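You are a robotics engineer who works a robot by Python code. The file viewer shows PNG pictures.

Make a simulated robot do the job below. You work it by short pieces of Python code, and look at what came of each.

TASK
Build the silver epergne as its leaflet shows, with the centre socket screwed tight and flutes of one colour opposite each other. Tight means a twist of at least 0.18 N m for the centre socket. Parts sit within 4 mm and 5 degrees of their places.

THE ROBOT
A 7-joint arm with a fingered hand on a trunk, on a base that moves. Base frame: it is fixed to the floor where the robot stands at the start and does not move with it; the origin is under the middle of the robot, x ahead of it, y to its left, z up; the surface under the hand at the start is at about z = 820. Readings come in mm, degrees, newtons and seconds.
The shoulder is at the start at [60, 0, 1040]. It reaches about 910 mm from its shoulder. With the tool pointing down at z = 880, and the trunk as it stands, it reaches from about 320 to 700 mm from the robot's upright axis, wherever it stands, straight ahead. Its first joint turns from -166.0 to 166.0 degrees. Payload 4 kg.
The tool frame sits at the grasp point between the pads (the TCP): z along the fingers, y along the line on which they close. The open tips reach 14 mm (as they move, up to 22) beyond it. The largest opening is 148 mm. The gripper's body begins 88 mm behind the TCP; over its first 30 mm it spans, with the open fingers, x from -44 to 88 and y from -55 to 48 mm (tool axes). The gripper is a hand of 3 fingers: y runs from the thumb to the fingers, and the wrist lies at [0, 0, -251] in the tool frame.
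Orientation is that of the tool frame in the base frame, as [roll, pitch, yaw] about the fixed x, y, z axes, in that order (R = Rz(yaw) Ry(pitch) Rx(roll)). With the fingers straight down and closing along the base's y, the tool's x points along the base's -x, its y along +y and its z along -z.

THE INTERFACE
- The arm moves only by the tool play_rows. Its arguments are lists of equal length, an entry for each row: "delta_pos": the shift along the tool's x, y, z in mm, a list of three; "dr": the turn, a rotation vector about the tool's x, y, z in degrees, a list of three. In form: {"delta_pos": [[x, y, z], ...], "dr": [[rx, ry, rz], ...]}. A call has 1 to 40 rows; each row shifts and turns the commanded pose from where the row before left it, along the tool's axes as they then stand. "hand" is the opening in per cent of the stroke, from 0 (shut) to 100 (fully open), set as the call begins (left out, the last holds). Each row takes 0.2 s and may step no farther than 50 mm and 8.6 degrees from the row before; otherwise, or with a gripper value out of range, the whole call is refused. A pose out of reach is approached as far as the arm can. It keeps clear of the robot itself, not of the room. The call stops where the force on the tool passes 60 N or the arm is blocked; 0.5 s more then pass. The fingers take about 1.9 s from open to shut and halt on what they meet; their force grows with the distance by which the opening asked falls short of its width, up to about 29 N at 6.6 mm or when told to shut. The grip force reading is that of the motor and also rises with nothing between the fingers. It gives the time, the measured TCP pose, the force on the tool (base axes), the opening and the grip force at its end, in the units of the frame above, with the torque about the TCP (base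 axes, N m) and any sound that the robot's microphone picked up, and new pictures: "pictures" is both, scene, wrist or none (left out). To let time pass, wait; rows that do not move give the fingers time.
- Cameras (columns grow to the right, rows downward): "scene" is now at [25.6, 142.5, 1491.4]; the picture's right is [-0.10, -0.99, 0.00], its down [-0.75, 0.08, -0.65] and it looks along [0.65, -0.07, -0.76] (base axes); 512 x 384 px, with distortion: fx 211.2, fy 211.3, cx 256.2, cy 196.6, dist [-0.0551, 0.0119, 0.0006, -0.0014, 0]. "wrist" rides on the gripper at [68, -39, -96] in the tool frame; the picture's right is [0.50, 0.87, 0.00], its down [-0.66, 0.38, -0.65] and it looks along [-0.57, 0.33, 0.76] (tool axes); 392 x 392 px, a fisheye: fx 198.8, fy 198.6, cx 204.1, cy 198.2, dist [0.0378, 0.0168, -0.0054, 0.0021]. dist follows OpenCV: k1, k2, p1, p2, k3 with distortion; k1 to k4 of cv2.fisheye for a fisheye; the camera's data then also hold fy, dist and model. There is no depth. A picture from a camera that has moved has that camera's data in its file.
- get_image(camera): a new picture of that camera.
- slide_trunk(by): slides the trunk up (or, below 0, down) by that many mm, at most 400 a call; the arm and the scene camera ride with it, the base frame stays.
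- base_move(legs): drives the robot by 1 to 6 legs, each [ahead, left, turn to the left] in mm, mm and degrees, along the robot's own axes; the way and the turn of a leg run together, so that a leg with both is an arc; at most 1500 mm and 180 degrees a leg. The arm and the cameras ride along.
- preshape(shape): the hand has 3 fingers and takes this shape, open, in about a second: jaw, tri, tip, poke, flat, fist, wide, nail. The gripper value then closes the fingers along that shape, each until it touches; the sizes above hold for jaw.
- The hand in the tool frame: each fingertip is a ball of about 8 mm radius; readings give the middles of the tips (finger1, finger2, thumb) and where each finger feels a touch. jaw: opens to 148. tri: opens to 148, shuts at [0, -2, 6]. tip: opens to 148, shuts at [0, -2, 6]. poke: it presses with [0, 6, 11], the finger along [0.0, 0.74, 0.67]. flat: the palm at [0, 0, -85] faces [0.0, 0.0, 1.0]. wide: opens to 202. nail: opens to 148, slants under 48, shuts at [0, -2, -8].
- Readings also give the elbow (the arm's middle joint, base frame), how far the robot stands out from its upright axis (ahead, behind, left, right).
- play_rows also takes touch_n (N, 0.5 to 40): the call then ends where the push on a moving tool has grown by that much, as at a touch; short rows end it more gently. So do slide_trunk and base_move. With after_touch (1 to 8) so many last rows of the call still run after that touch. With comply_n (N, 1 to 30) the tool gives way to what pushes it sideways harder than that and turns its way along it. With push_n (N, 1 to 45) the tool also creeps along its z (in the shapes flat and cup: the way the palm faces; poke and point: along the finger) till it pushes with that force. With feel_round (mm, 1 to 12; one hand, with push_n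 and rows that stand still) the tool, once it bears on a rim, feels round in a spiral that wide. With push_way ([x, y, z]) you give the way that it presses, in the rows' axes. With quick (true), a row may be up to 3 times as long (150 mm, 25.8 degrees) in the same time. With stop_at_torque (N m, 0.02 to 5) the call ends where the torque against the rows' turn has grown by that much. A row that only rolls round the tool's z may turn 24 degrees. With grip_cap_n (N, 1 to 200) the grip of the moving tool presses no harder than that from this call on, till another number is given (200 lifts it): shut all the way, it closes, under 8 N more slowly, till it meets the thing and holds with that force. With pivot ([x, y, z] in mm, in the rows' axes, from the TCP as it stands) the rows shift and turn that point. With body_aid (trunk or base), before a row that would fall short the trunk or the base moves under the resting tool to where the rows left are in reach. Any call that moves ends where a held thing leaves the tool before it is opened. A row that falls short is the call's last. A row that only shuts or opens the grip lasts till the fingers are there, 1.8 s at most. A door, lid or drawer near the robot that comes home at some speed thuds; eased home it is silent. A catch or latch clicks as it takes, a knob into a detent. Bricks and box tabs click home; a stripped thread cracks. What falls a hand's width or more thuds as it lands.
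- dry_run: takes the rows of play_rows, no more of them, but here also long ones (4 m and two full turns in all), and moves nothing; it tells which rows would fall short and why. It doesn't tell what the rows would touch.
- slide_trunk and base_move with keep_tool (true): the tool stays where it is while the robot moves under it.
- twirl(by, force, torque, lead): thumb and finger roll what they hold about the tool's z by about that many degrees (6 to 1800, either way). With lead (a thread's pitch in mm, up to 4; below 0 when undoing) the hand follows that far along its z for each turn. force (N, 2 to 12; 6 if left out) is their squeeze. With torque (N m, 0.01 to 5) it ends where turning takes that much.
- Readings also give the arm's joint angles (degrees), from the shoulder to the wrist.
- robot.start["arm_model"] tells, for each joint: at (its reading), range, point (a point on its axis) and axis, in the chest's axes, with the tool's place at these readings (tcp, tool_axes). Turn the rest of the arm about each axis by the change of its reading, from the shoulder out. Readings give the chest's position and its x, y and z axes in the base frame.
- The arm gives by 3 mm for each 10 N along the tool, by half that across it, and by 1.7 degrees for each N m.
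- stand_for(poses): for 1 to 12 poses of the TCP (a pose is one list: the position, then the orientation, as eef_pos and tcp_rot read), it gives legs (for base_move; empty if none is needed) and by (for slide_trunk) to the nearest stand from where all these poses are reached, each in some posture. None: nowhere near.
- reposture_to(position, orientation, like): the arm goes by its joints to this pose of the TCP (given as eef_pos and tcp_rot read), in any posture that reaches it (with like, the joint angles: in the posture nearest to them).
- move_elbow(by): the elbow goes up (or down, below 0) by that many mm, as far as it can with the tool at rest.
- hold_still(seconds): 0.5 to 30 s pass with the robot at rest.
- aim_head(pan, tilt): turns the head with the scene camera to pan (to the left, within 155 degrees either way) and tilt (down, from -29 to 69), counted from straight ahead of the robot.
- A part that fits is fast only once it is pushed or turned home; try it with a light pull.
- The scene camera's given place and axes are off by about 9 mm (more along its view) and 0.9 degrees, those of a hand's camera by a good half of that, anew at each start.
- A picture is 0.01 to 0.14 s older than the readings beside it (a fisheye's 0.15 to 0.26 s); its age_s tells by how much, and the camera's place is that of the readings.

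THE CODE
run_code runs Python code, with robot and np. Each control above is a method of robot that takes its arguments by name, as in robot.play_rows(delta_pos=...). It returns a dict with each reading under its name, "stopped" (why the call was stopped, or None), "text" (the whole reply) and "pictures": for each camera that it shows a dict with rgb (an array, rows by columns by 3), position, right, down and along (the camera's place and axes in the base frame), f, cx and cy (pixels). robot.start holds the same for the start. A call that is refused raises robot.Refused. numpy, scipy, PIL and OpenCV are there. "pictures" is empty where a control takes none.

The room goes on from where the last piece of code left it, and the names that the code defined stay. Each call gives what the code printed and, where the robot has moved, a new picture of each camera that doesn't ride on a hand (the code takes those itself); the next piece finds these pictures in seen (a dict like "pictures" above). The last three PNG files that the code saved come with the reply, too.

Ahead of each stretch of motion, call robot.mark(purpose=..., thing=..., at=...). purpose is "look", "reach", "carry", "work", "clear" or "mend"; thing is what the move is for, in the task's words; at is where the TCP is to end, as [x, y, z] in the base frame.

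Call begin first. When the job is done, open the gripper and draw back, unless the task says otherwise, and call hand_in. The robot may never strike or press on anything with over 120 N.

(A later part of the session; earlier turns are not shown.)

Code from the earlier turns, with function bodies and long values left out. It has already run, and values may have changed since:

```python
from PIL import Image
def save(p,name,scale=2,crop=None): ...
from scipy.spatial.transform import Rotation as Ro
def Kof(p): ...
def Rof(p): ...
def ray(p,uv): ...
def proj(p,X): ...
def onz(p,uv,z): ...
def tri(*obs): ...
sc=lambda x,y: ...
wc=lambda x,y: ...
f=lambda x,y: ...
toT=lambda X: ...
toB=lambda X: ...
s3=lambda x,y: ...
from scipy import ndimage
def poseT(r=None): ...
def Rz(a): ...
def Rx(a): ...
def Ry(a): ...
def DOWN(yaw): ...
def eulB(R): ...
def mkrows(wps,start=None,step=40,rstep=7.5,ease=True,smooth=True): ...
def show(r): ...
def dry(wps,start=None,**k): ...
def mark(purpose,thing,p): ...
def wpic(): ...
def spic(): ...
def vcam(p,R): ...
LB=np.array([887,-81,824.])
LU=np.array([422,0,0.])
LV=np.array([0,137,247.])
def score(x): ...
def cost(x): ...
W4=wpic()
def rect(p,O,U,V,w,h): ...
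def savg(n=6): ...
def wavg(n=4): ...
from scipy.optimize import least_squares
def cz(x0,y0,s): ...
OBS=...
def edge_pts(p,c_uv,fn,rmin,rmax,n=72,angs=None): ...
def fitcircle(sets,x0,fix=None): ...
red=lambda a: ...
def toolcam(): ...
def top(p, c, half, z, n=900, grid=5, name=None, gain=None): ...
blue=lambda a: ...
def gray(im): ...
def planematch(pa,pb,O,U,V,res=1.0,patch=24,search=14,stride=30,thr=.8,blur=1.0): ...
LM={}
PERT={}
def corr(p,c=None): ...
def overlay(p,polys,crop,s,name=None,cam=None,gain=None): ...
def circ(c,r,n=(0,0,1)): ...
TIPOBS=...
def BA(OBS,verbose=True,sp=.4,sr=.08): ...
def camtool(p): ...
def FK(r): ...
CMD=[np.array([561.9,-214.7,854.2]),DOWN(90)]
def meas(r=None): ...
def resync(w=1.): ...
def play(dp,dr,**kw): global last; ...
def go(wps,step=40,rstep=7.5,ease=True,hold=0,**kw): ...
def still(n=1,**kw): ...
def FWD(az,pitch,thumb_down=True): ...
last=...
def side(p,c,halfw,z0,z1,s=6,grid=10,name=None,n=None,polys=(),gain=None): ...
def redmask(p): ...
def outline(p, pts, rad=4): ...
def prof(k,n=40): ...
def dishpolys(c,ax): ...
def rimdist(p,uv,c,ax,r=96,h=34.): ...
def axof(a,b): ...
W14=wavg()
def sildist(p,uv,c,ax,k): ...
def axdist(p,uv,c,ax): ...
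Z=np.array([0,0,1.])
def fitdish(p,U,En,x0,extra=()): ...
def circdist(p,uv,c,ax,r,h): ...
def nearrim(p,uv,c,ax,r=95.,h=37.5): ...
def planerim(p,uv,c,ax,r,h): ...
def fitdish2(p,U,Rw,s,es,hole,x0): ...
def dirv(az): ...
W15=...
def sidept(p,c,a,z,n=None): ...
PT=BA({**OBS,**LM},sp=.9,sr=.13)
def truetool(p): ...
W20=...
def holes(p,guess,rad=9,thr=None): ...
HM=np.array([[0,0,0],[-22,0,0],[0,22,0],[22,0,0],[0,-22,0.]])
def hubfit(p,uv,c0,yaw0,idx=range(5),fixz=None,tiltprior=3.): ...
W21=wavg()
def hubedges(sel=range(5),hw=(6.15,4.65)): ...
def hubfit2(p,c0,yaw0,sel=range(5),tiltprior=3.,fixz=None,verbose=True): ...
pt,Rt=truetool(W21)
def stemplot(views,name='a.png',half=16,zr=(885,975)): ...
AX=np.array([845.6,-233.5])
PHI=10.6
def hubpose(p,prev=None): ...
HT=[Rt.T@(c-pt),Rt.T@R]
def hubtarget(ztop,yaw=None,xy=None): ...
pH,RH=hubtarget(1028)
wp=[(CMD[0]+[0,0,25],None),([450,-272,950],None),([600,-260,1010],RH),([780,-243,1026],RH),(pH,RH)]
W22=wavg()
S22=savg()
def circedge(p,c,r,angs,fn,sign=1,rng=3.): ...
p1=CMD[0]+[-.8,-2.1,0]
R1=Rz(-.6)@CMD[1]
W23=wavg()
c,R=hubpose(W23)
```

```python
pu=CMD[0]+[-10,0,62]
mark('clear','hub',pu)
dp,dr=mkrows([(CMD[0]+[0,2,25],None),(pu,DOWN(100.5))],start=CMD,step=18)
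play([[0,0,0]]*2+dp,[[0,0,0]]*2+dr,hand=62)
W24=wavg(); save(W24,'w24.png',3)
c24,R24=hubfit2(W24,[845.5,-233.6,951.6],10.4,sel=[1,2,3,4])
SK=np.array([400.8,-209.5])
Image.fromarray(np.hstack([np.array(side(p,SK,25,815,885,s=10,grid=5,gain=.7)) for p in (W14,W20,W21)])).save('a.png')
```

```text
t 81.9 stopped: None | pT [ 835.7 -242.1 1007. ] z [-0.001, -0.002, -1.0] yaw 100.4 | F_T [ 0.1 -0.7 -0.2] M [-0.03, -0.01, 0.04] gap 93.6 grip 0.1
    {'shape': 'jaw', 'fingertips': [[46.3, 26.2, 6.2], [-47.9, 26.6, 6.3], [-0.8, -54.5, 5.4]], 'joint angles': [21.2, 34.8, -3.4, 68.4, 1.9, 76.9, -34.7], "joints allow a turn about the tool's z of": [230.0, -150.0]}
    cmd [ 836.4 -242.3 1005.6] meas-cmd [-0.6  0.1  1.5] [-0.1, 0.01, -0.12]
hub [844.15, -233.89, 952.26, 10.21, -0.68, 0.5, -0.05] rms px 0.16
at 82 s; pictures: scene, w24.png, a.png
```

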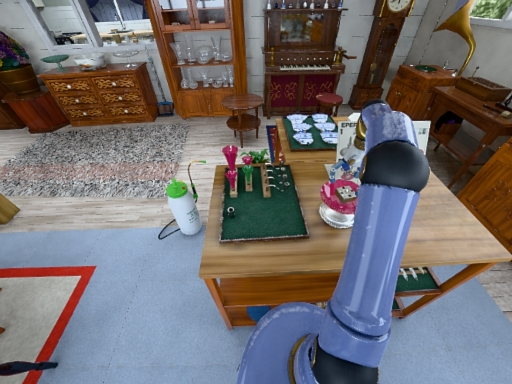

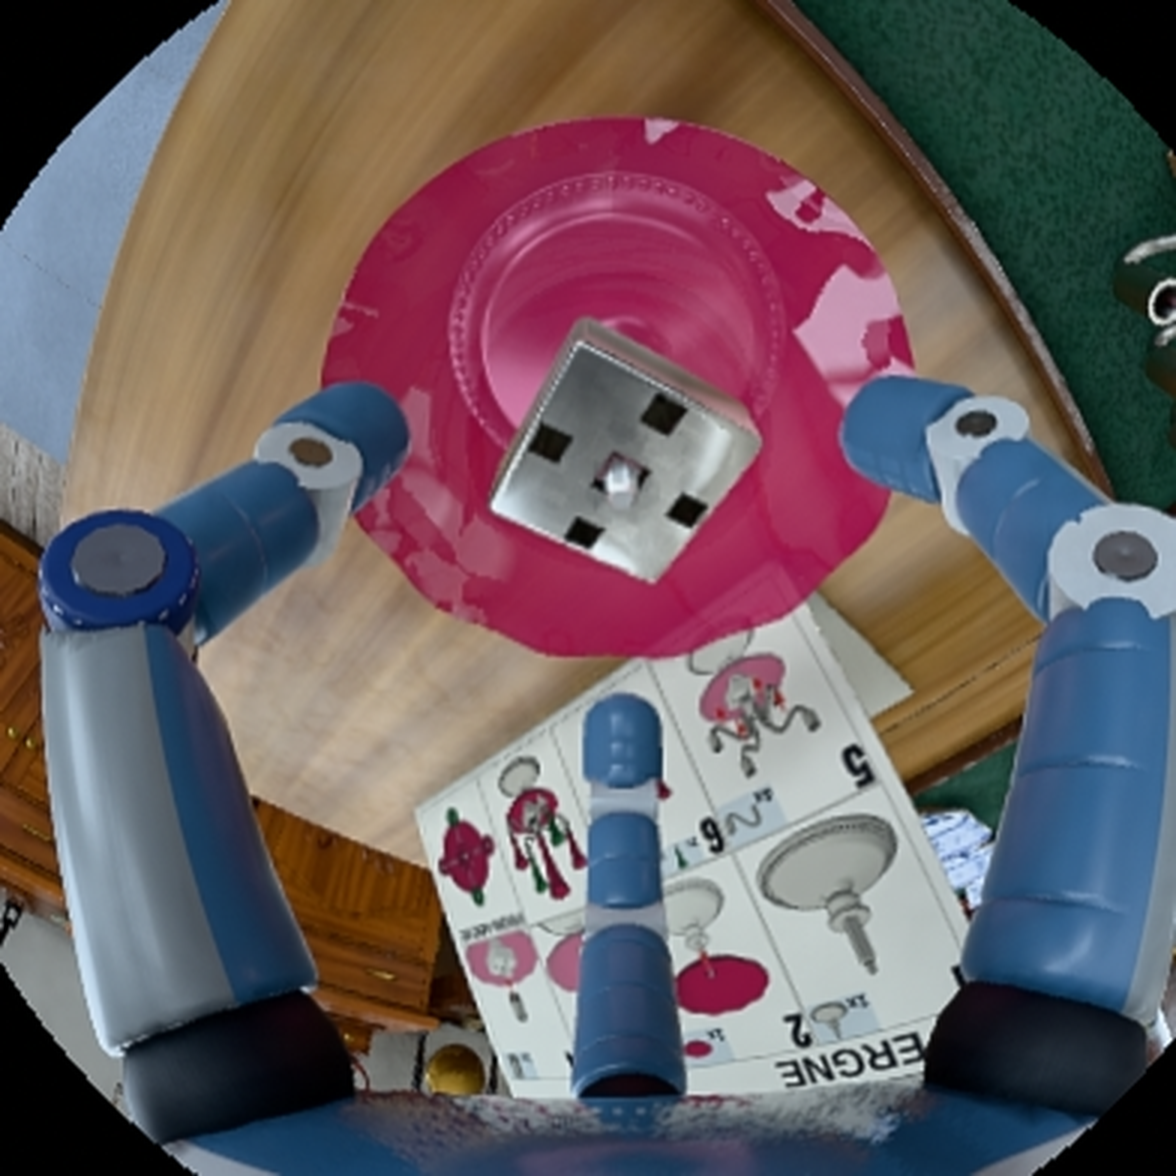

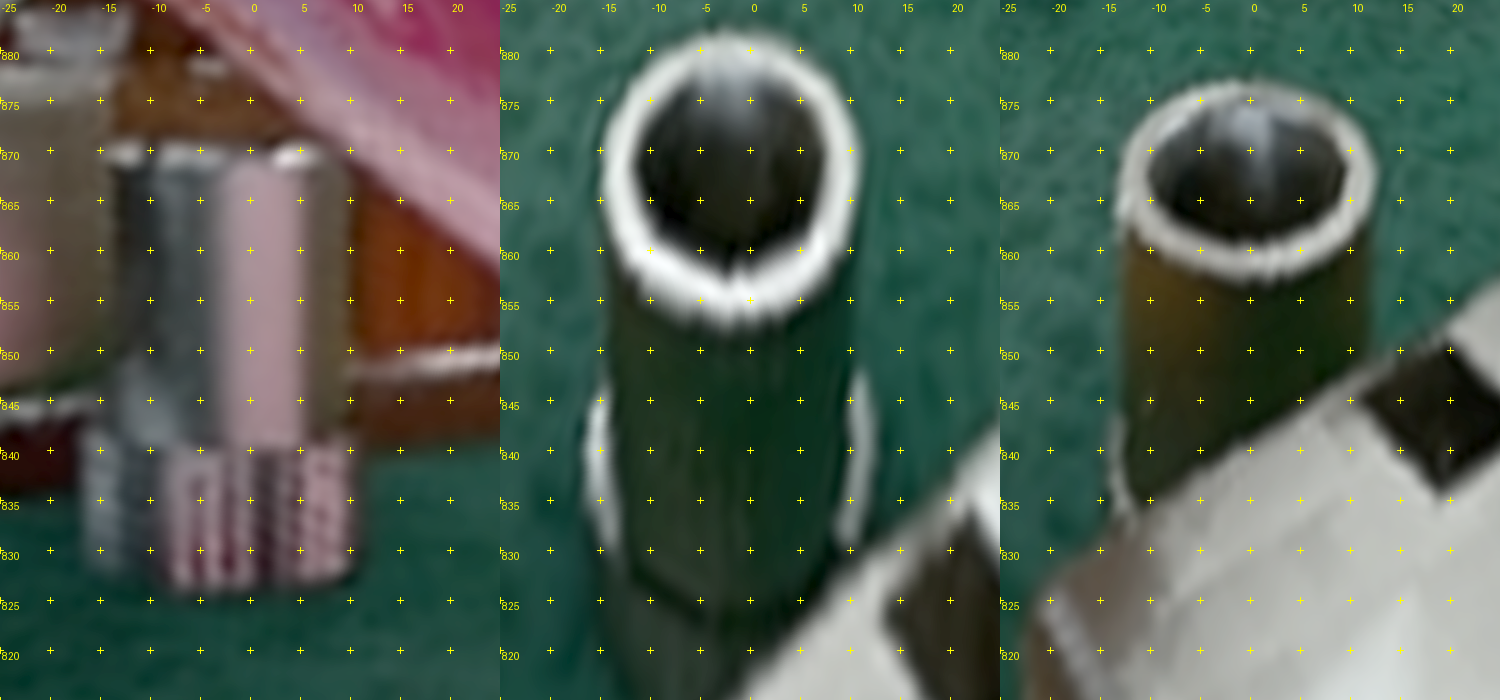

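```python
resync(.4)
SK=np.array([399.3,-210.6])
mark('reach','centre socket',[*SK,863])
wp=[([700,-240,1012],DOWN(120)),([480,-218,960],DOWN(160)),([405,-211,915],DOWN(175)),([*SK,893],DOWN(175))]
d=dry(wp,start=CMD)
if 'every row' in d['text']:
    go(wp,hand=36); W25=wavg(); save(W25,'w25.png',3); top(W25,SK,25,869,n=700,name='a.png')
```

```text
13 rows: every row is in reach
fingertips at the last pose, as now bent (base frame): [[429.0, -128.0, 887.0], [409.0, -36.0, 887.0], [498.0, -64.0, 887.0]]
t 85.0 stopped: None | pT [ 399.3 -209.4  892.5] z [-0.0, 0.0, -1.0] yaw 174.6 | F_T [-0.3 -0.1  0.4] M [0.03, 0.01, 0.0] gap 52.2 grip 0.0
    {'shape': 'jaw', 'fingertips': [[30.2, 16.7, 5.8], [-30.1, 16.9, 6.2], [0.0, -34.3, 6.0]], 'joint angles': [-13.3, 47.3, 16.5, 68.5, -13.1, 66.0, -54.4], "joints allow a turn about the tool's z of": [260.0, -130.0]}
    cmd [ 399.3 -210.6  893. ] meas-cmd [ 0.2  0.7 -0.1] [-0.03, 0.04, -0.42]
at 85 s; pictures: scene, w25.png, a.png
```

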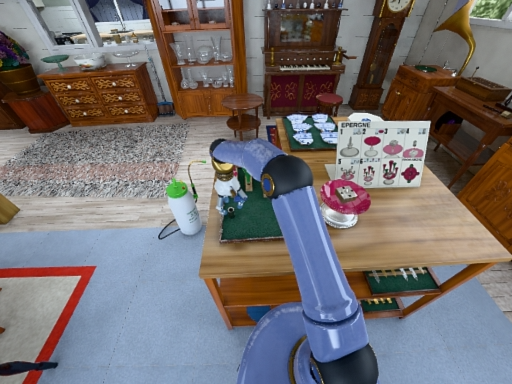

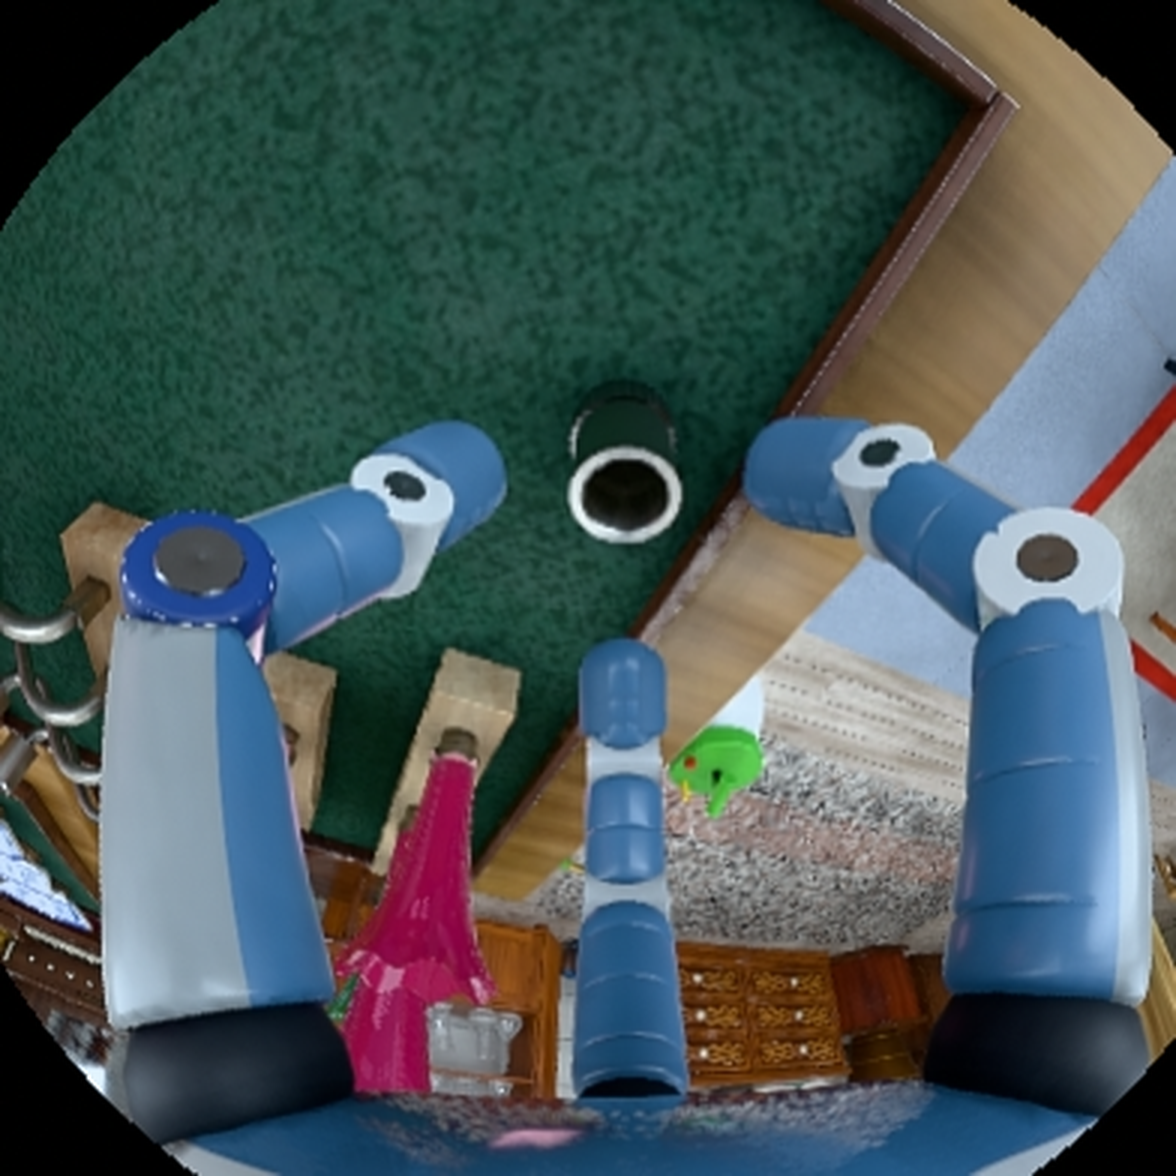

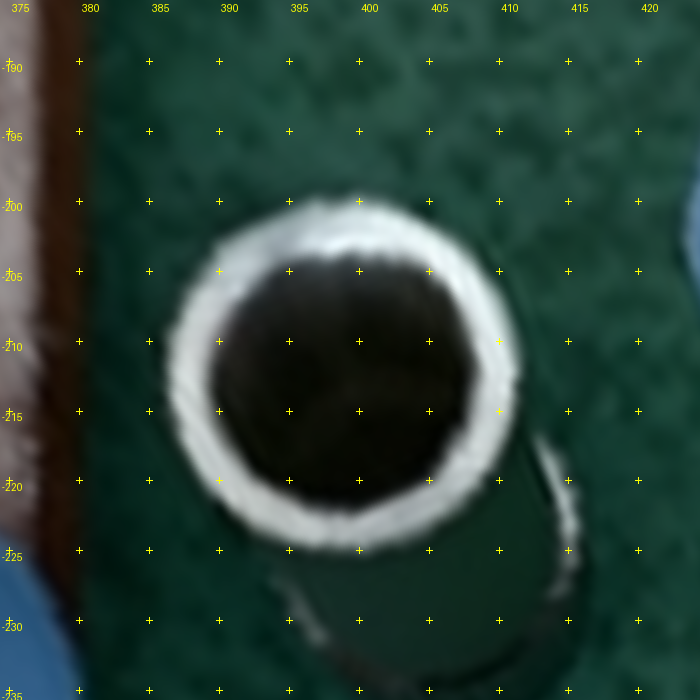

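```python
def ringfit(p,c0,r_out,zfix=None,angs=np.arange(0,360,12),rng=2.5,verbose=True):
    c=np.array(c0,float); r=r_out
    for it in range(3):
        uv=circedge(p,c,r,angs,lambda a:a.mean(2),sign=-1,rng=rng)
        x,er=fitcircle([(p,uv)],[*c,r],fix={2:zfix} if zfix is not None else {3:r_out}); c=x[:3]; r=x[3]; rng=1.5
    if verbose: print('ring',np.round(x,2).tolist(),round(float(er),2))
    return x
x=ringfit(W25,[398.9,-212.3,869],12.5,zfix=869.); pt,Rt=truetool(W25); print(pt,Rt.T@(x[:3]-pt))
pg=CMD[0]+np.r_[x[:2]-pt[:2],0]; pg[2]=864
go([(pg+[0,0,15],None),(pg,None)],step=10)
still(1,hand=0,grip_cap_n=20)
W26=wavg(); save(W26,'w26.png',6,(140,130,290,260))
```

```text
ring [398.76, -212.44, 869.0, 12.39] 0.1
[ 400.3 -210.4  891.8] [ 2.2  1.3 22.8]
t 86.1 stopped: None | pT [ 398.5 -211.9  864.3] z [-0.002, -0.003, -1.0] yaw 175.1 | F_T [0.1 0.1 0. ] M [-0.01, 0.0, 0.01] gap 52.2 grip 0.1
    {'shape': 'jaw', 'fingertips': [[30.2, 16.7, 5.8], [-30.1, 16.9, 6.2], [0.0, -34.3, 6.0]], 'joint angles': [-13.5, 49.1, 16.2, 70.4, -13.6, 62.4, -54.2], "joints allow a turn about the tool's z of": [260.0, -140.0]}
    cmd [ 397.7 -212.7  864. ] meas-cmd [0.5 0.7 0.7] [-0.16, 0.11, 0.04]
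t 87.8 stopped: None | pT [ 398.6 -212.   864.3] z [-0.002, -0.003, -1.0] yaw 175.1 | F_T [ 0.4  0.4 -1.2] M [-0.02, 0.02, 0.0] gap 18.3 grip 14.1
    {'mean force': [0.23, -0.02, -0.18], 'shape': 'jaw', 'fingertips': [[17.3, 9.7, 5.1], [-17.3, 10.1, 5.5], [0.7, -13.2, 6.3]], 'touch': [[11.0, 8.3, 5.9], [-12.2, 6.4, 6.0], [-0.4, -9.1, 6.5]], 'joint angles': [-13.5, 49.1, 16.2, 70.5, -13.6, 62.3, -54.2], "joints allow a turn about the tool's z of": [260.0, -140.0]}
    cmd [ 397.7 -212.7  864. ] meas-cmd [0.5 0.4 0.4] [-0.16, 0.11, 0.05]
at 88 s; pictures: scene, w26.png
```

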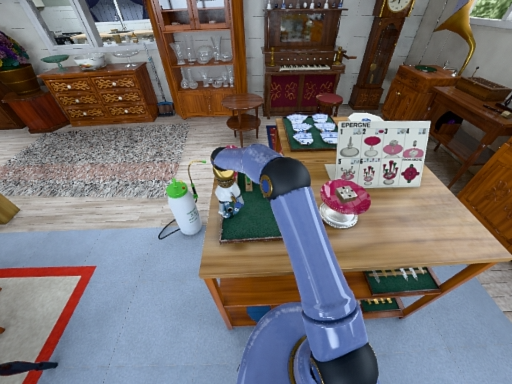

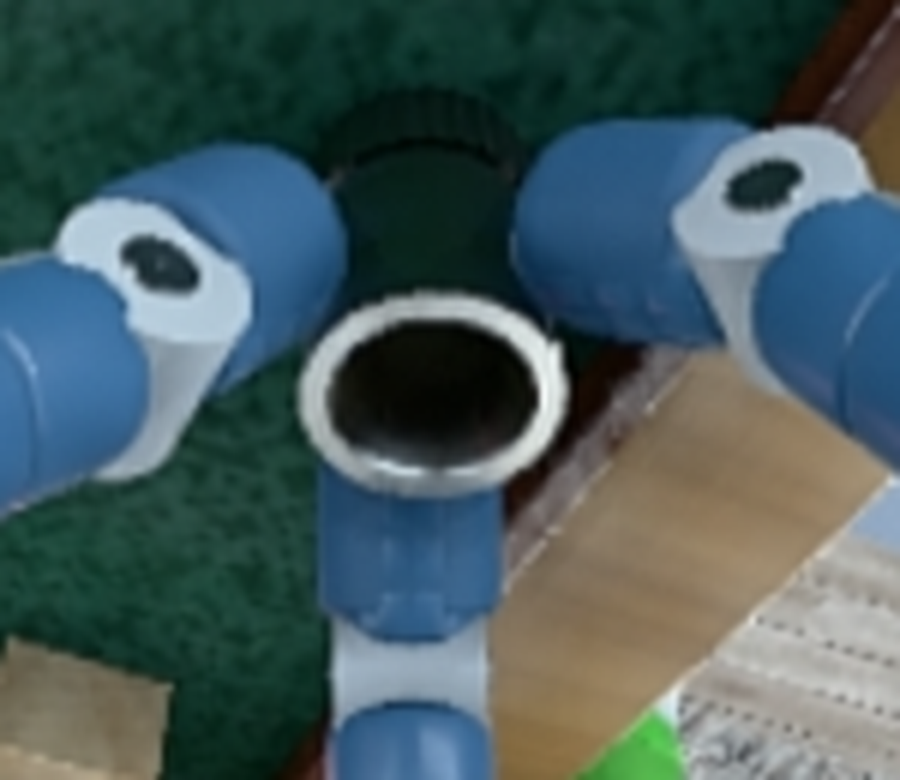

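```python
def sockpose(p,g=(0,3,-5.),plot=None):
    pt,Rt=truetool(p); C=corr(p); gi=gray(p['rgb']); x=np.array([*g,0,0.])
    ts=np.arange(-2,2,.05)
    def ax_(x): return axof(x[3],x[4])
    A1=np.radians(np.arange(0,360,12))
    def pts(x,r,h,A): 
        a=ax_(x); e1=np.cross([0,1,0],a); e1/=np.linalg.norm(e1); e2=np.cross(a,e1)
        r=np.atleast_1d(r); return x[:3]+a*h+r[None,:,None]*(np.cos(A)[:,None,None]*e1+np.sin(A)[:,None,None]*e2)
    def pj(X): return proj(C,toB(pt+X.reshape(-1,3)@Rt.T)).reshape(X.shape[:-1]+(2,))
    for it in range(4):
        uv=pj(pts(x,12.39+ts,0,A1)); v=ndimage.map_coordinates(gi,[uv[...,1],uv[...,0]],order=3); i=(-ndimage.gaussian_filter1d(v,6,order=1,axis=1,mode='nearest')).argmax(1); obs=uv[np.arange(len(A1)),i]
        def fun(x):
            q=pj(pts(x,[12.39,13.39],0,A1)); n=q[:,1]-q[:,0]; t=pj(pts(x,[12.39],0,A1+.02))[:,0]-q[:,0]; t/=np.linalg.norm(t,axis=1)[:,None]; e=obs-q[:,0]
            return np.r_[(e[:,0]*t[:,1]-e[:,1]*t[:,0])/.2,x[3:]/.03]
        x=least_squares(fun,x,loss='soft_l1',x_scale=[1,1,1,.01,.01]).x
    print('socket top in tool',np.round(x[:3],2).tolist(),'tilt',np.round(np.degrees(x[3:]),1).tolist())
    if plot: overlay(p,[(pt+pts(x,[r],h,np.radians(np.arange(0,361,10)))[:,0]@Rt.T,'yellow') for r,h in((12.39,0),(12.39,27.5),(14,27.5),(14,41.5))],(165,125,255,225),10,plot,gain=.55)
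    return x[:3],ax_(x)
sT,sA=sockpose(W26,plot='a.png')
```

```text
socket top in tool [0.53, 4.05, -5.81] tilt [-0.0, -0.3]
at 88 s; pictures: a.png
```

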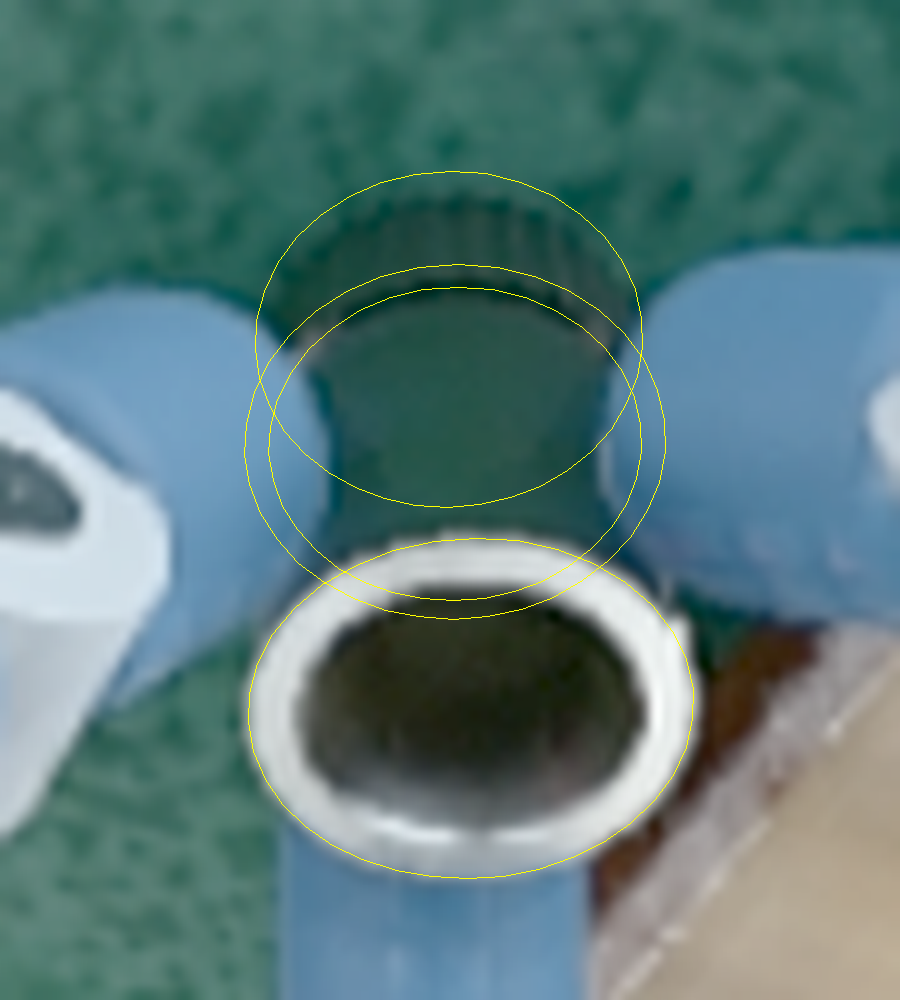

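```python
AX=np.array([845.3,-233.7])
RS_=DOWN(215); pS=np.array([*AX,1009.])-RS_@[sT[0],sT[1],0]
mark('carry','centre socket',pS-[0,0,11])
wp=[(CMD[0]+[0,0,25],None),([440,-216,950],DOWN(178)),([600,-226,1010],DOWN(192)),([790,-231,1022],DOWN(212)),(pS,RS_)]
d=dry(wp,start=CMD)
if 'every row' in d['text']:
    go(wp,step=34,hold=2); W27=wavg(); save(W27,'w27.png',3); sT,sA=sockpose(W27,g=sT,plot='a.png')
    c27,R27=hubfit2(W27,[*AX,952],10.3,sel=[1,2,3,4])
```

```text
15 rows: every row is in reach
fingertips at the last pose, as now bent (base frame): [[886.0, 24.0, 1003.0], [859.0, 44.0, 1003.0], [887.0, 53.0, 1003.0]]
t 92.1 stopped: None | pT [ 848.9 -230.7 1008.3] z [0.004, 0.001, -1.0] yaw -145.3 | F_T [-1.  -0.1 -0.1] M [-0.03, -0.01, -0.01] gap 18.1 grip 19.8
    {'mean force': [0.13, 0.37, -0.94], 'shape': 'jaw', 'fingertips': [[13.0, 9.0, 3.0], [-17.3, 10.1, 5.5], [-0.3, -12.0, 4.8]], 'touch': [[9.9, 9.3, 4.9], [-12.4, 6.5, 6.1], [-0.7, -7.8, 4.6]], 'joint angles': [35.1, 39.0, 20.4, 63.1, -13.0, 79.9, -141.3], "joints allow a turn about the tool's z of": [340.0, -40.0]}
    cmd [ 848.3 -230.9 1009. ] meas-cmd [ 0.6 -0.3 -0.6] [0.02, -0.18, -0.29]
socket top in tool [-1.34, 5.66, -6.5] tilt [4.4, -0.6]
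hub [844.69, -236.42, 954.12, 8.99, -2.85, -10.36, 0.26] rms px 0.26
at 92 s; pictures: scene, w27.png, a.png
```

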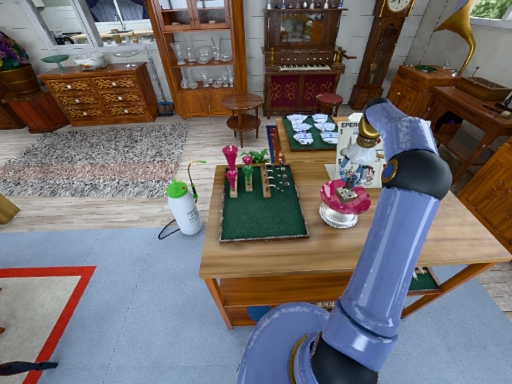

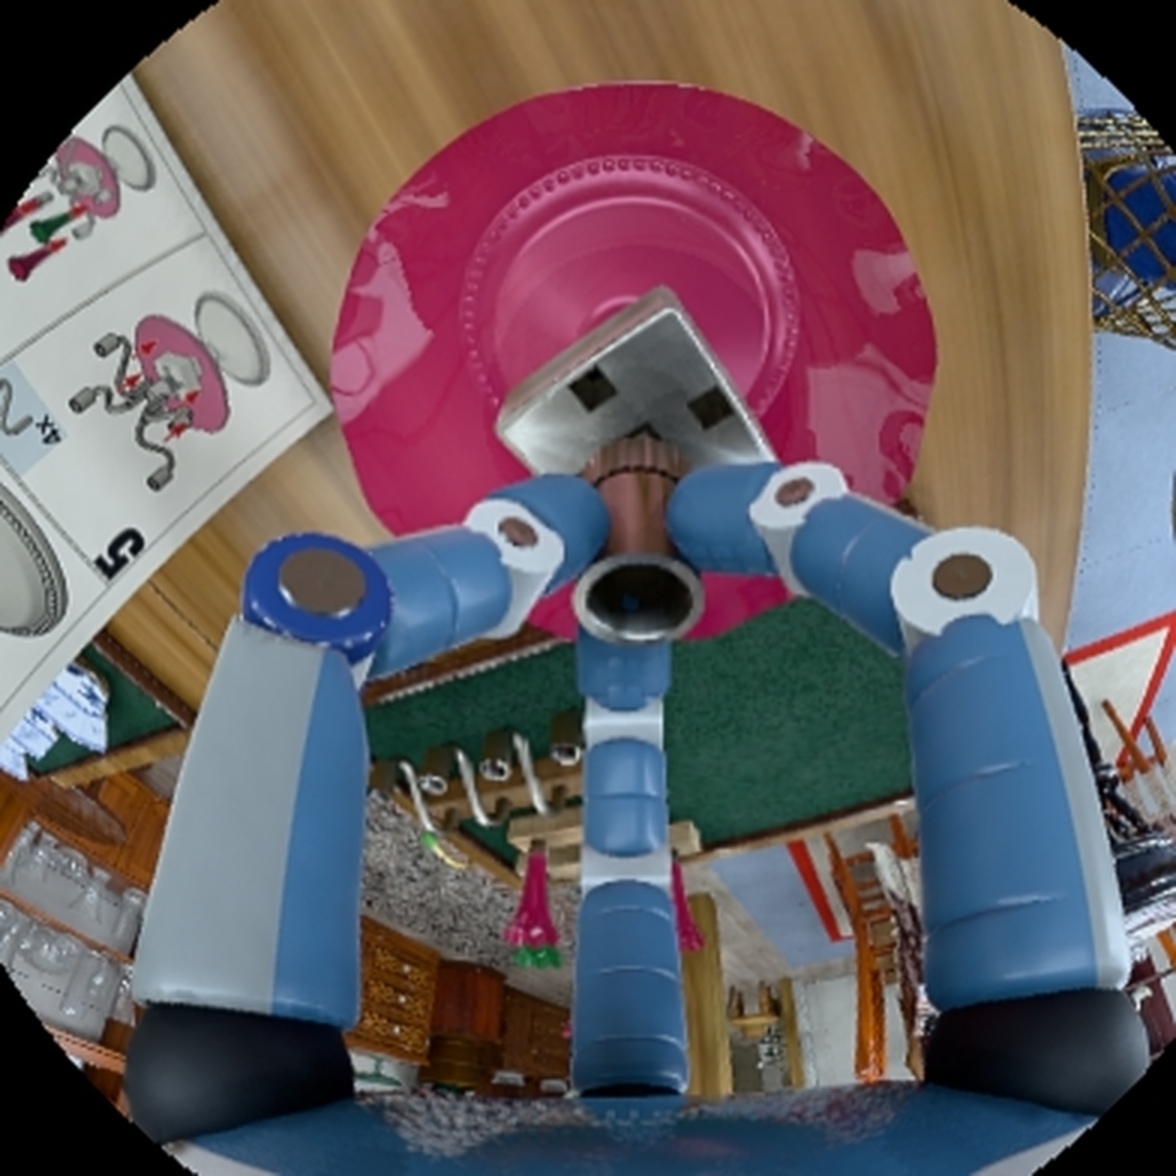

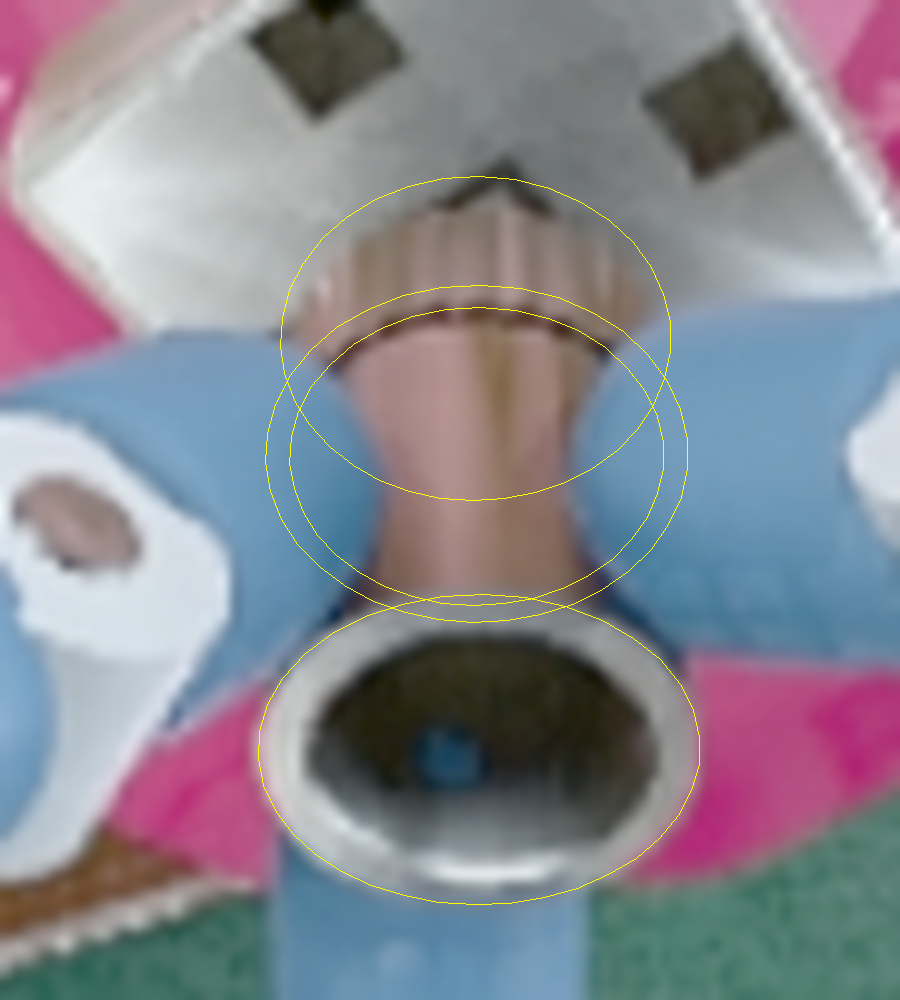

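```python
def sockpolys(c,a,geo=((12.39,0),(12.39,27.5),(14,27.5),(14,40.5))): return [(circ(c+a*h,r,a),'yellow') for r,h in geo]
overlay(W25,sockpolys(np.array([398.76,-212.44,869.]),-Z),(175,115,245,190),12,'a.png',gain=.5)
o27=cz(165,125,10)
def sockfit(p,ring,knT,knB,g):
    pt,Rt=truetool(p); C=corr(p)
    def dist(x,uv,r,h):
        a=Rt@axof(x[3],x[4]); c=pt+Rt@x[:3]; return planerim(p,np.array(uv),c,a,r,h)
    o=least_squares(lambda x:np.r_[dist(x,ring,12.39,0)/.25,dist(x,knT,14,27.5)/.3,dist(x,knB,14,40.5)/.3],[*g,0,0],x_scale=[1,1,1,.01,.01],loss='soft_l1')
    x=o.x; a=axof(x[3],x[4]); print('top',np.round(x[:3],2).tolist(),'tilt',np.round(np.degrees(x[3:]),1).tolist(),'bottom',np.round(x[:3]+a*40.5,2).tolist(),o.fun); return x[:3],a
sT,sA=sockfit(W27,[o27(*q) for q in [(257,750),(285,670),(360,618),(480,598),(600,620),(678,675),(703,750),(675,825),(600,877),(480,897),(360,877),(285,825)]],
   [o27(*q) for q in [(335,358),(400,320),(478,307),(555,318),(620,350)]],[o27(*q) for q in [(295,305),(340,252),(400,220),(480,207),(560,218),(620,250),(655,295)]],(0,5,-6))
pt,Rt=truetool(W27); overlay(W27,sockpolys(pt+Rt@sT,Rt@sA),(165,125,255,225),10,'b.png',gain=.55)
c27,R27=hubfit2(W27,[*AX,952],10.3,sel=[3,2],tiltprior=.1,fixz=952.)
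top(W27,AX,40,952,n=800,name='c.png')
```

```text
top [-2.79, 6.64, -4.48] tilt [3.3, 0.5] bottom [-0.44, 7.03, 35.95] [ 1.5  1.6  0.4 -1.1  0.1  1.7  1.8  1.4 -0.5 -2.9 -0.5  1.4 -1.5 -1.3 -1.4 -1.3 -0.8  1.7  0.8 -0.1 -0.5  0.4  1.1  0.5]
hub [842.23, -233.04, 952.0, 3.34, -0.0, -0.0, 0.17] rms px 0.35
at 92 s; pictures: a.png, b.png, c.png
```

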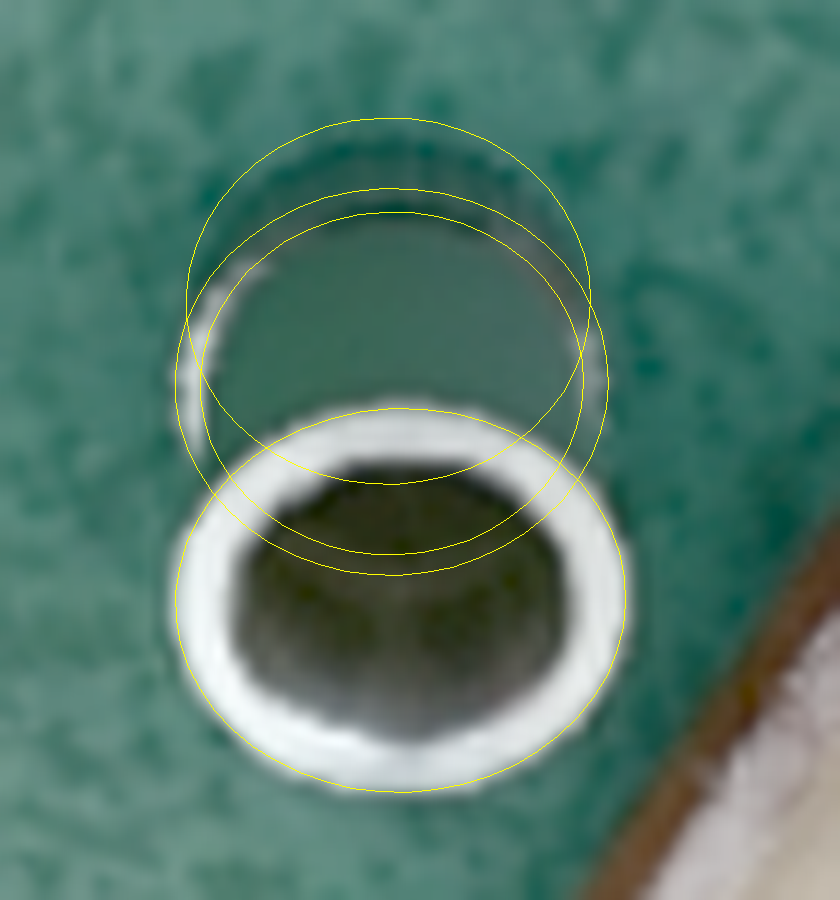

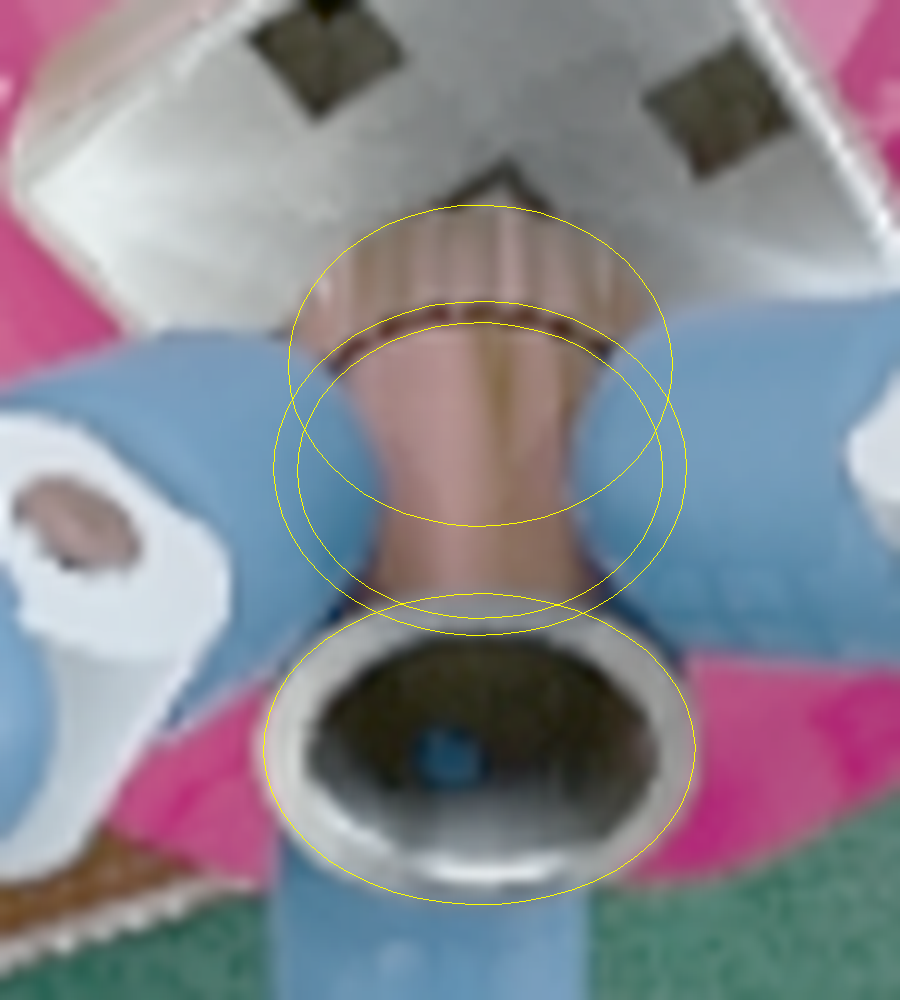

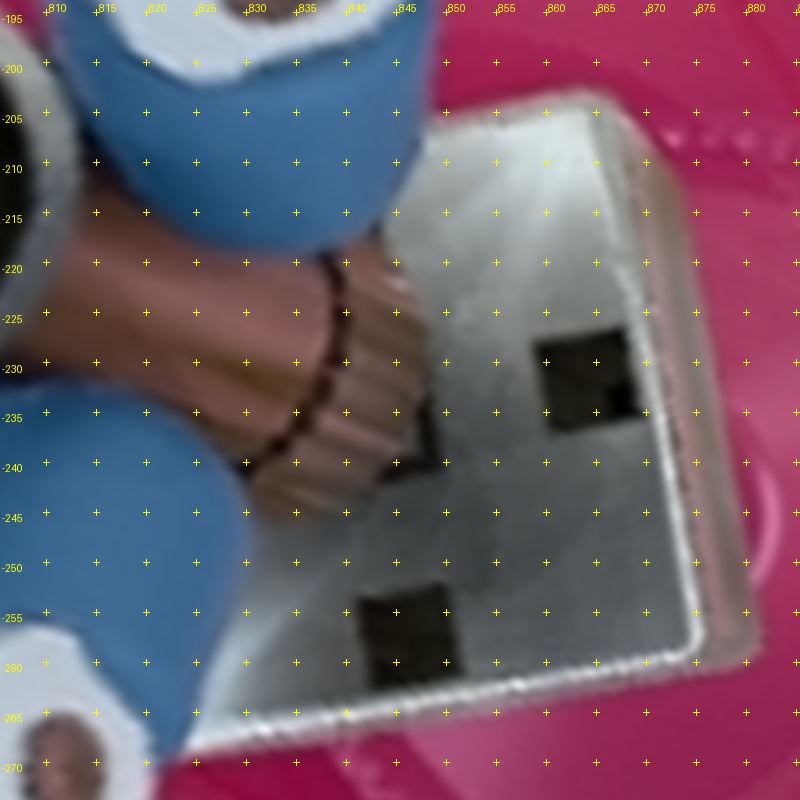

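```python
def addpt(n,p,X): OBS.setdefault(n,[]).append((p,proj(corr(p),toB(X))))
c23,R23=hubfit2(W23,[845.4,-234.2,951.3],10.4,sel=[1,2,3,4])
for p,c,R in ((W23,c23,R23),(W24,c24,R24)):
    for i in range(1,5): addpt(f'H{i}',p,c+R@HM[i])
addpt('H3',W27,[864.1,-231.8,952]); addpt('H4',W27,[846.4,-257.6,952])
addpt('collar',W22,[846.3,-232.3,895.8]); OBS['cup1'].append((W22,wc(1157,270))); OBS['cup1'].append((W27,wc(566,752))); OBS['cup2'].append((W27,wc(495,769)));OBS['cup3'].append((W27,wc(433,785)))
addpt('sock',W25,[398.76,-212.44,869.]); OBS['leafBN']+=[(W27,wc(332,408))]
OBS['leafbase']+=[(W22,wc(908,661)),(W23,wc(946,738)),(W24,wc(914,693))]
OBS['cup2']=[o for o in OBS['cup2'] if o[0] is not W15]
for nm,pa,pb,bl in (('24_27',W24,W27,1.5),('22_24',W22,W24,1.2),('4_24',W4,W24,1.5)):
    o=planematch(pa,pb,LB+LV,LU,-LV,stride=35,patch=22,search=14,blur=bl,thr=.93); print(nm,len(o))
    for i,q in enumerate(o): LM[f'L{nm}_{i}']=q[0]
tc=toolcam()
TIPOBS+= [(np.array([-0.4,3.4,-5.8]),proj(tc,[0.53,4.05,-5.81]),1.5),(np.array([-1.4,4.0,-6.5]),proj(tc,[-1.34,5.66,-6.5]),1.5),(np.array([.5,5.5,-8.8]),proj(tc,[0.3,7.5,-8.8]),1.5),(np.array([.65,7.6,-8.6]),proj(tc,[0.53,10.01,-8.64]),1.5)]
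PT=BA({**OBS,**LM},sp=.8,sr=.13)
for nm in 'W5 W15 W20 W22 W23 W24 W25 W27'.split(): print(nm,np.round(toT(PERT[id(eval(nm))][:3]),1),np.round(toT(PERT[id(eval(nm))][3:]),2).tolist())
```

```text
hub [845.42, -234.15, 951.31, 10.38, 0.13, 0.31, 0.0] rms px 0.15
24_27 0
22_24 22
4_24 21
wrist [-1.71, 2.26, 9.23, -0.07, -0.04, 0.45] +- [0.36, 0.39, 0.58, 0.09, 0.09, 0.08]
scene [-0.72, -1.6, -12.49, -0.32, 0.01, 1.47] stance [0.29, 0.11, 0.09, 0.0, 0.01, -0.03]
wrist offset in tool [-7.6  2.4  5.5] rms 0.19 tips [ 1.   3.  -3.5  2.2 -0.6 -4.4 -0.2  1.4 -0.9 -0.3 -1.2 -0.9 -1.9 -1.1]
hubC [ 403.  -275.6  878.9] [0.2 0.  0.1 0.2 0.3 0.2]
hubH1 [ 381.5 -279.1  878.6] [0.4 0.1 0.1 0.1]
hubH2 [ 399.  -253.5  879.1] [0.3 0.5 0.3 0. ]
hubH3 [ 424.4 -271.5  878.8] [0.2 0.4 0.3 0.6 0.3]
hubH4 [ 407.2 -296.7  878.6] [0.3 0.  0.1 0.5 0.3]
sock [ 399.7 -210.6  868.4] [0.2 0.2 0.2 0.1 0.9 0.3 0.3]
dishhole [ 560.  -214.5  834.9] [0.4 0.1 0.2 0.4 0.2]
cup1 [645.6 -96.8 886.5] [0.2 0.1 0.1 0.1 0.1 0.6 0.5 0.3]
cup2 [646.2 -43.4 885.7] [0.3 0.1 0.5 0.2 0.3 0.1]
cup3 [647.4   9.4 886.8] [0.3 0.2 0.2 0.1 0.  0.1 0.2]
cup4 [648.6  62.5 886.7] [0.1 0.4 0.5 0.4 0.5]
collar [ 845.5 -234.1  895.6] [0.4 0.2 0.6 0.3 0.2 0.3 0.3]
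stemtip [ 845.6 -234.2  962.9] [0.2 0.2]
trayNR [ 356.2 -335.7  835.1] [0.4 0.2 0.4 0.2]
trayNL [362.7 110.6 839.9] [0. 0.]
trayFL [697.8 106.5 836.8] [0.3 0.3 0.5 0.3]
tableNL [309.8 160.3 818. ] [0.1 0.4 0.8]
leafBN [880.2 -79.5 821.3] [0.4 0.5 0.3 0.2]
leafbase [890.7 108.3 825. ] [0.5 0.2 0.5 0.7 0.1 0.1 0.1]
footC [ 845.2 -234.4  828.3] [0.  0.1 0.3 0.1]
dishC [ 561.  -213.9  864. ] [0.3 0.3 0.3 0.2 0.3]
H1 [ 823.5 -238.4  952.4] [0.  0.1]
H2 [ 841.  -213.   952.8] [0.  0.1]
H3 [ 866.6 -230.6  952.5] [0.  0.  0.1]
H4 [ 848.9 -256.3  952.6] [0.1 0.1 0.1]
W5 [ 1.1  1.2 -0.8] [-0.01, -0.07, 0.01]
W15 [0.2 0.3 1. ] [0.04, 0.11, 0.09]
W20 [ 0.7 -0.6 -0.5] [-0.03, -0.02, -0.08]
W22 [-0.8 -0.5 -0.4] [-0.05, -0.08, 0.05]
W23 [-0.3  0.9  0.7] [0.04, -0.02, 0.03]
W24 [ 0.5  0.3 -0.1] [0.06, -0.15, 0.08]
W25 [0.2 1.  0.5] [0.07, -0.0, -0.02]
W27 [1.1 0.5 0.2] [0.08, -0.07, -0.12]
at 92 s; pictures: none, as the robot has not moved
```

```python
AX=np.array([845.2,-234.4])
o25=cz(175,115,12)
x25=ringfit(W25,[399.5,-211,868.4],12.5,zfix=868.4); RSK=x25[3]
kT25=[o25(*q) for q in [(300,225),(390,203),(480,218)]]; kB25=[o25(*q) for q in [(270,180),(330,150),(390,140),(450,148),(510,180)]]
h1=least_squares(lambda h:planerim(W25,np.array(kT25),x25[:3],-Z,13.8,h[0]),[27]).x[0]; h2=least_squares(lambda h:planerim(W25,np.array(kB25),x25[:3],-Z,13.8,h[0]),[40]).x[0]; print(h1,h2)
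def sockfit(p,knT,knB,g):
    pt,Rt=truetool(p); C=corr(p); gi=gray(p['rgb']); x=np.array([*g,0.05,0.])
    for it in range(3):
        a=Rt@axof(x[3],x[4]); c=pt+Rt@x[:3]; ts=np.arange(-1.5,1.5,.05)
        Q=np.stack([circ(c,RSK+t,a)[:-1:2] for t in ts],1); uv=proj(C,toB(Q.reshape(-1,3))).reshape(len(Q),-1,2)
        v=ndimage.map_coordinates(gi,[uv[...,1],uv[...,0]],order=3); d=-ndimage.gaussian_filter1d(v,6,order=1,axis=1,mode='nearest'); ring=uv[np.arange(len(Q)),d.argmax(1)][d.max(1)>.35*np.median(d.max(1))]
        def dist(x,uv,r,h): return planerim(p,np.array(uv),pt+Rt@x[:3],Rt@axof(x[3],x[4]),r,h)
        o=least_squares(lambda x:np.r_[dist(x,ring,RSK,0)/.2,dist(x,knT,13.8,h1)/.3,dist(x,knB,13.8,h2)/.3],x,x_scale=[1,1,1,.01,.01],loss='soft_l1'); x=o.x
    a=axof(x[3],x[4]); print('top',np.round(x[:3],2).tolist(),'tilt',np.round(np.degrees(x[3:]),1).tolist(),'bottom',np.round(x[:3]+a*40,2).tolist(),o.fun); return x[:3],a
sT,sA=sockfit(W27,[o27(*q) for q in [(335,358),(400,320),(478,307),(555,318),(620,350)]],[o27(*q) for q in [(295,305),(340,252),(400,220),(480,207),(560,218),(620,250),(655,295)]],(-1.3,4,-6))
pt,Rt=truetool(W27); print('tool',pt,'cmd',CMD[0],'mouth',pt+Rt@(sT+40*sA),'axis',np.round(Rt@sA,3).tolist())
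```

```text
ring [399.72, -210.78, 868.4, 12.59] 0.07
26.253589129263688 37.38113582863071
top [-1.71, 4.81, -5.92] tilt [5.2, -0.8] bottom [1.88, 4.29, 33.92] [ 1.   0.8 -0.7 -2.  -0.8  0.7  0.5  0.2  1.5 -6.  -6.  -6.5  1.2  2.8  1.5 -0.2 -0.7  0.5 -1.5 -1.   0.5  0.8 -2.4 -2.  -1.9 -1.7 -1.3  0.7  0.5
  0.4  0.3  1.2  1.5  0.6]
tool [ 850.6 -230.3 1009.1] cmd [ 848.3 -230.9 1009. ] mouth [ 848.3 -234.2  975.2] axis [0.066, -0.064, -0.996]
at 92 s; pictures: none, as the robot has not moved
```

```python
sA=axof(np.tan(np.radians(4.5)),np.tan(np.radians(-.6))); sM=sT+39*sA
OFF=pt-CMD[0]; print('picture frame minus cmd',OFF)
def rot2(a,b):
    v=np.cross(a,b); return Ro.from_rotvec(v/np.linalg.norm(v)*np.arcsin(np.linalg.norm(v))).as_matrix()
R1=rot2(Rt@sA,-Z)@CMD[1]; Rtrue=rot2(Rt@sA,-Z)@Rt
p1=np.array([*AX,969])-Rtrue@sM-OFF
mark('carry','centre socket',p1-[0,0,8])
go([(p1,R1),(p1-[0,0,16],R1)],step=2.5,rstep=2,touch_n=3,hold=3)
W28=wavg(); save(W28,'w28.png',6,(140,110,290,240)); print(toT(last.get('mean force',[0,0,0])))
pt,Rt=truetool(W28); print(pt,'mouth',pt+Rt@sM)
```

```text
picture frame minus cmd [2.3 0.7 0.1]
t 94.2 stopped: stopped in row 8: the force on the tool changed by as much as was asked; the commanded pose now lies on the row's line, as far along as the tool got | pT [ 846.9 -233.6  996.8] z [-0.056, 0.053, -0.997] yaw -145.2 | F_T [0.9 0.5 1. ] M [-0.03, -0.0, -0.03] gap 18.1 grip 20.8
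    {'shape': 'jaw', 'fingertips': [[14.7, 8.7, 3.8], [-17.3, 10.1, 5.5], [-0.3, -12.0, 4.8]], 'touch': [[10.1, 8.7, 4.0], [-12.9, 7.7, 6.2], [-1.4, -7.3, 5.0]], 'joint angles': [38.6, 37.7, 22.0, 67.9, -9.5, 75.1, -143.3], "joints allow a turn about the tool's z of": [340.0, -40.0], 'stopped in row 8': "the force on the tool changed by as much as was asked; the commanded pose now lies on the row's line, as far along as the tool got"}
    cmd [ 847.5 -233.4  985.8] meas-cmd [-0.3 -0.9 11.2] [-0.31, -0.09, -0.29]
    resynced
[0. 0. 0.]
[ 848.3 -234.2  998.7] mouth [ 843.6 -236.1  965.8]
at 94 s; pictures: scene, w28.png
```

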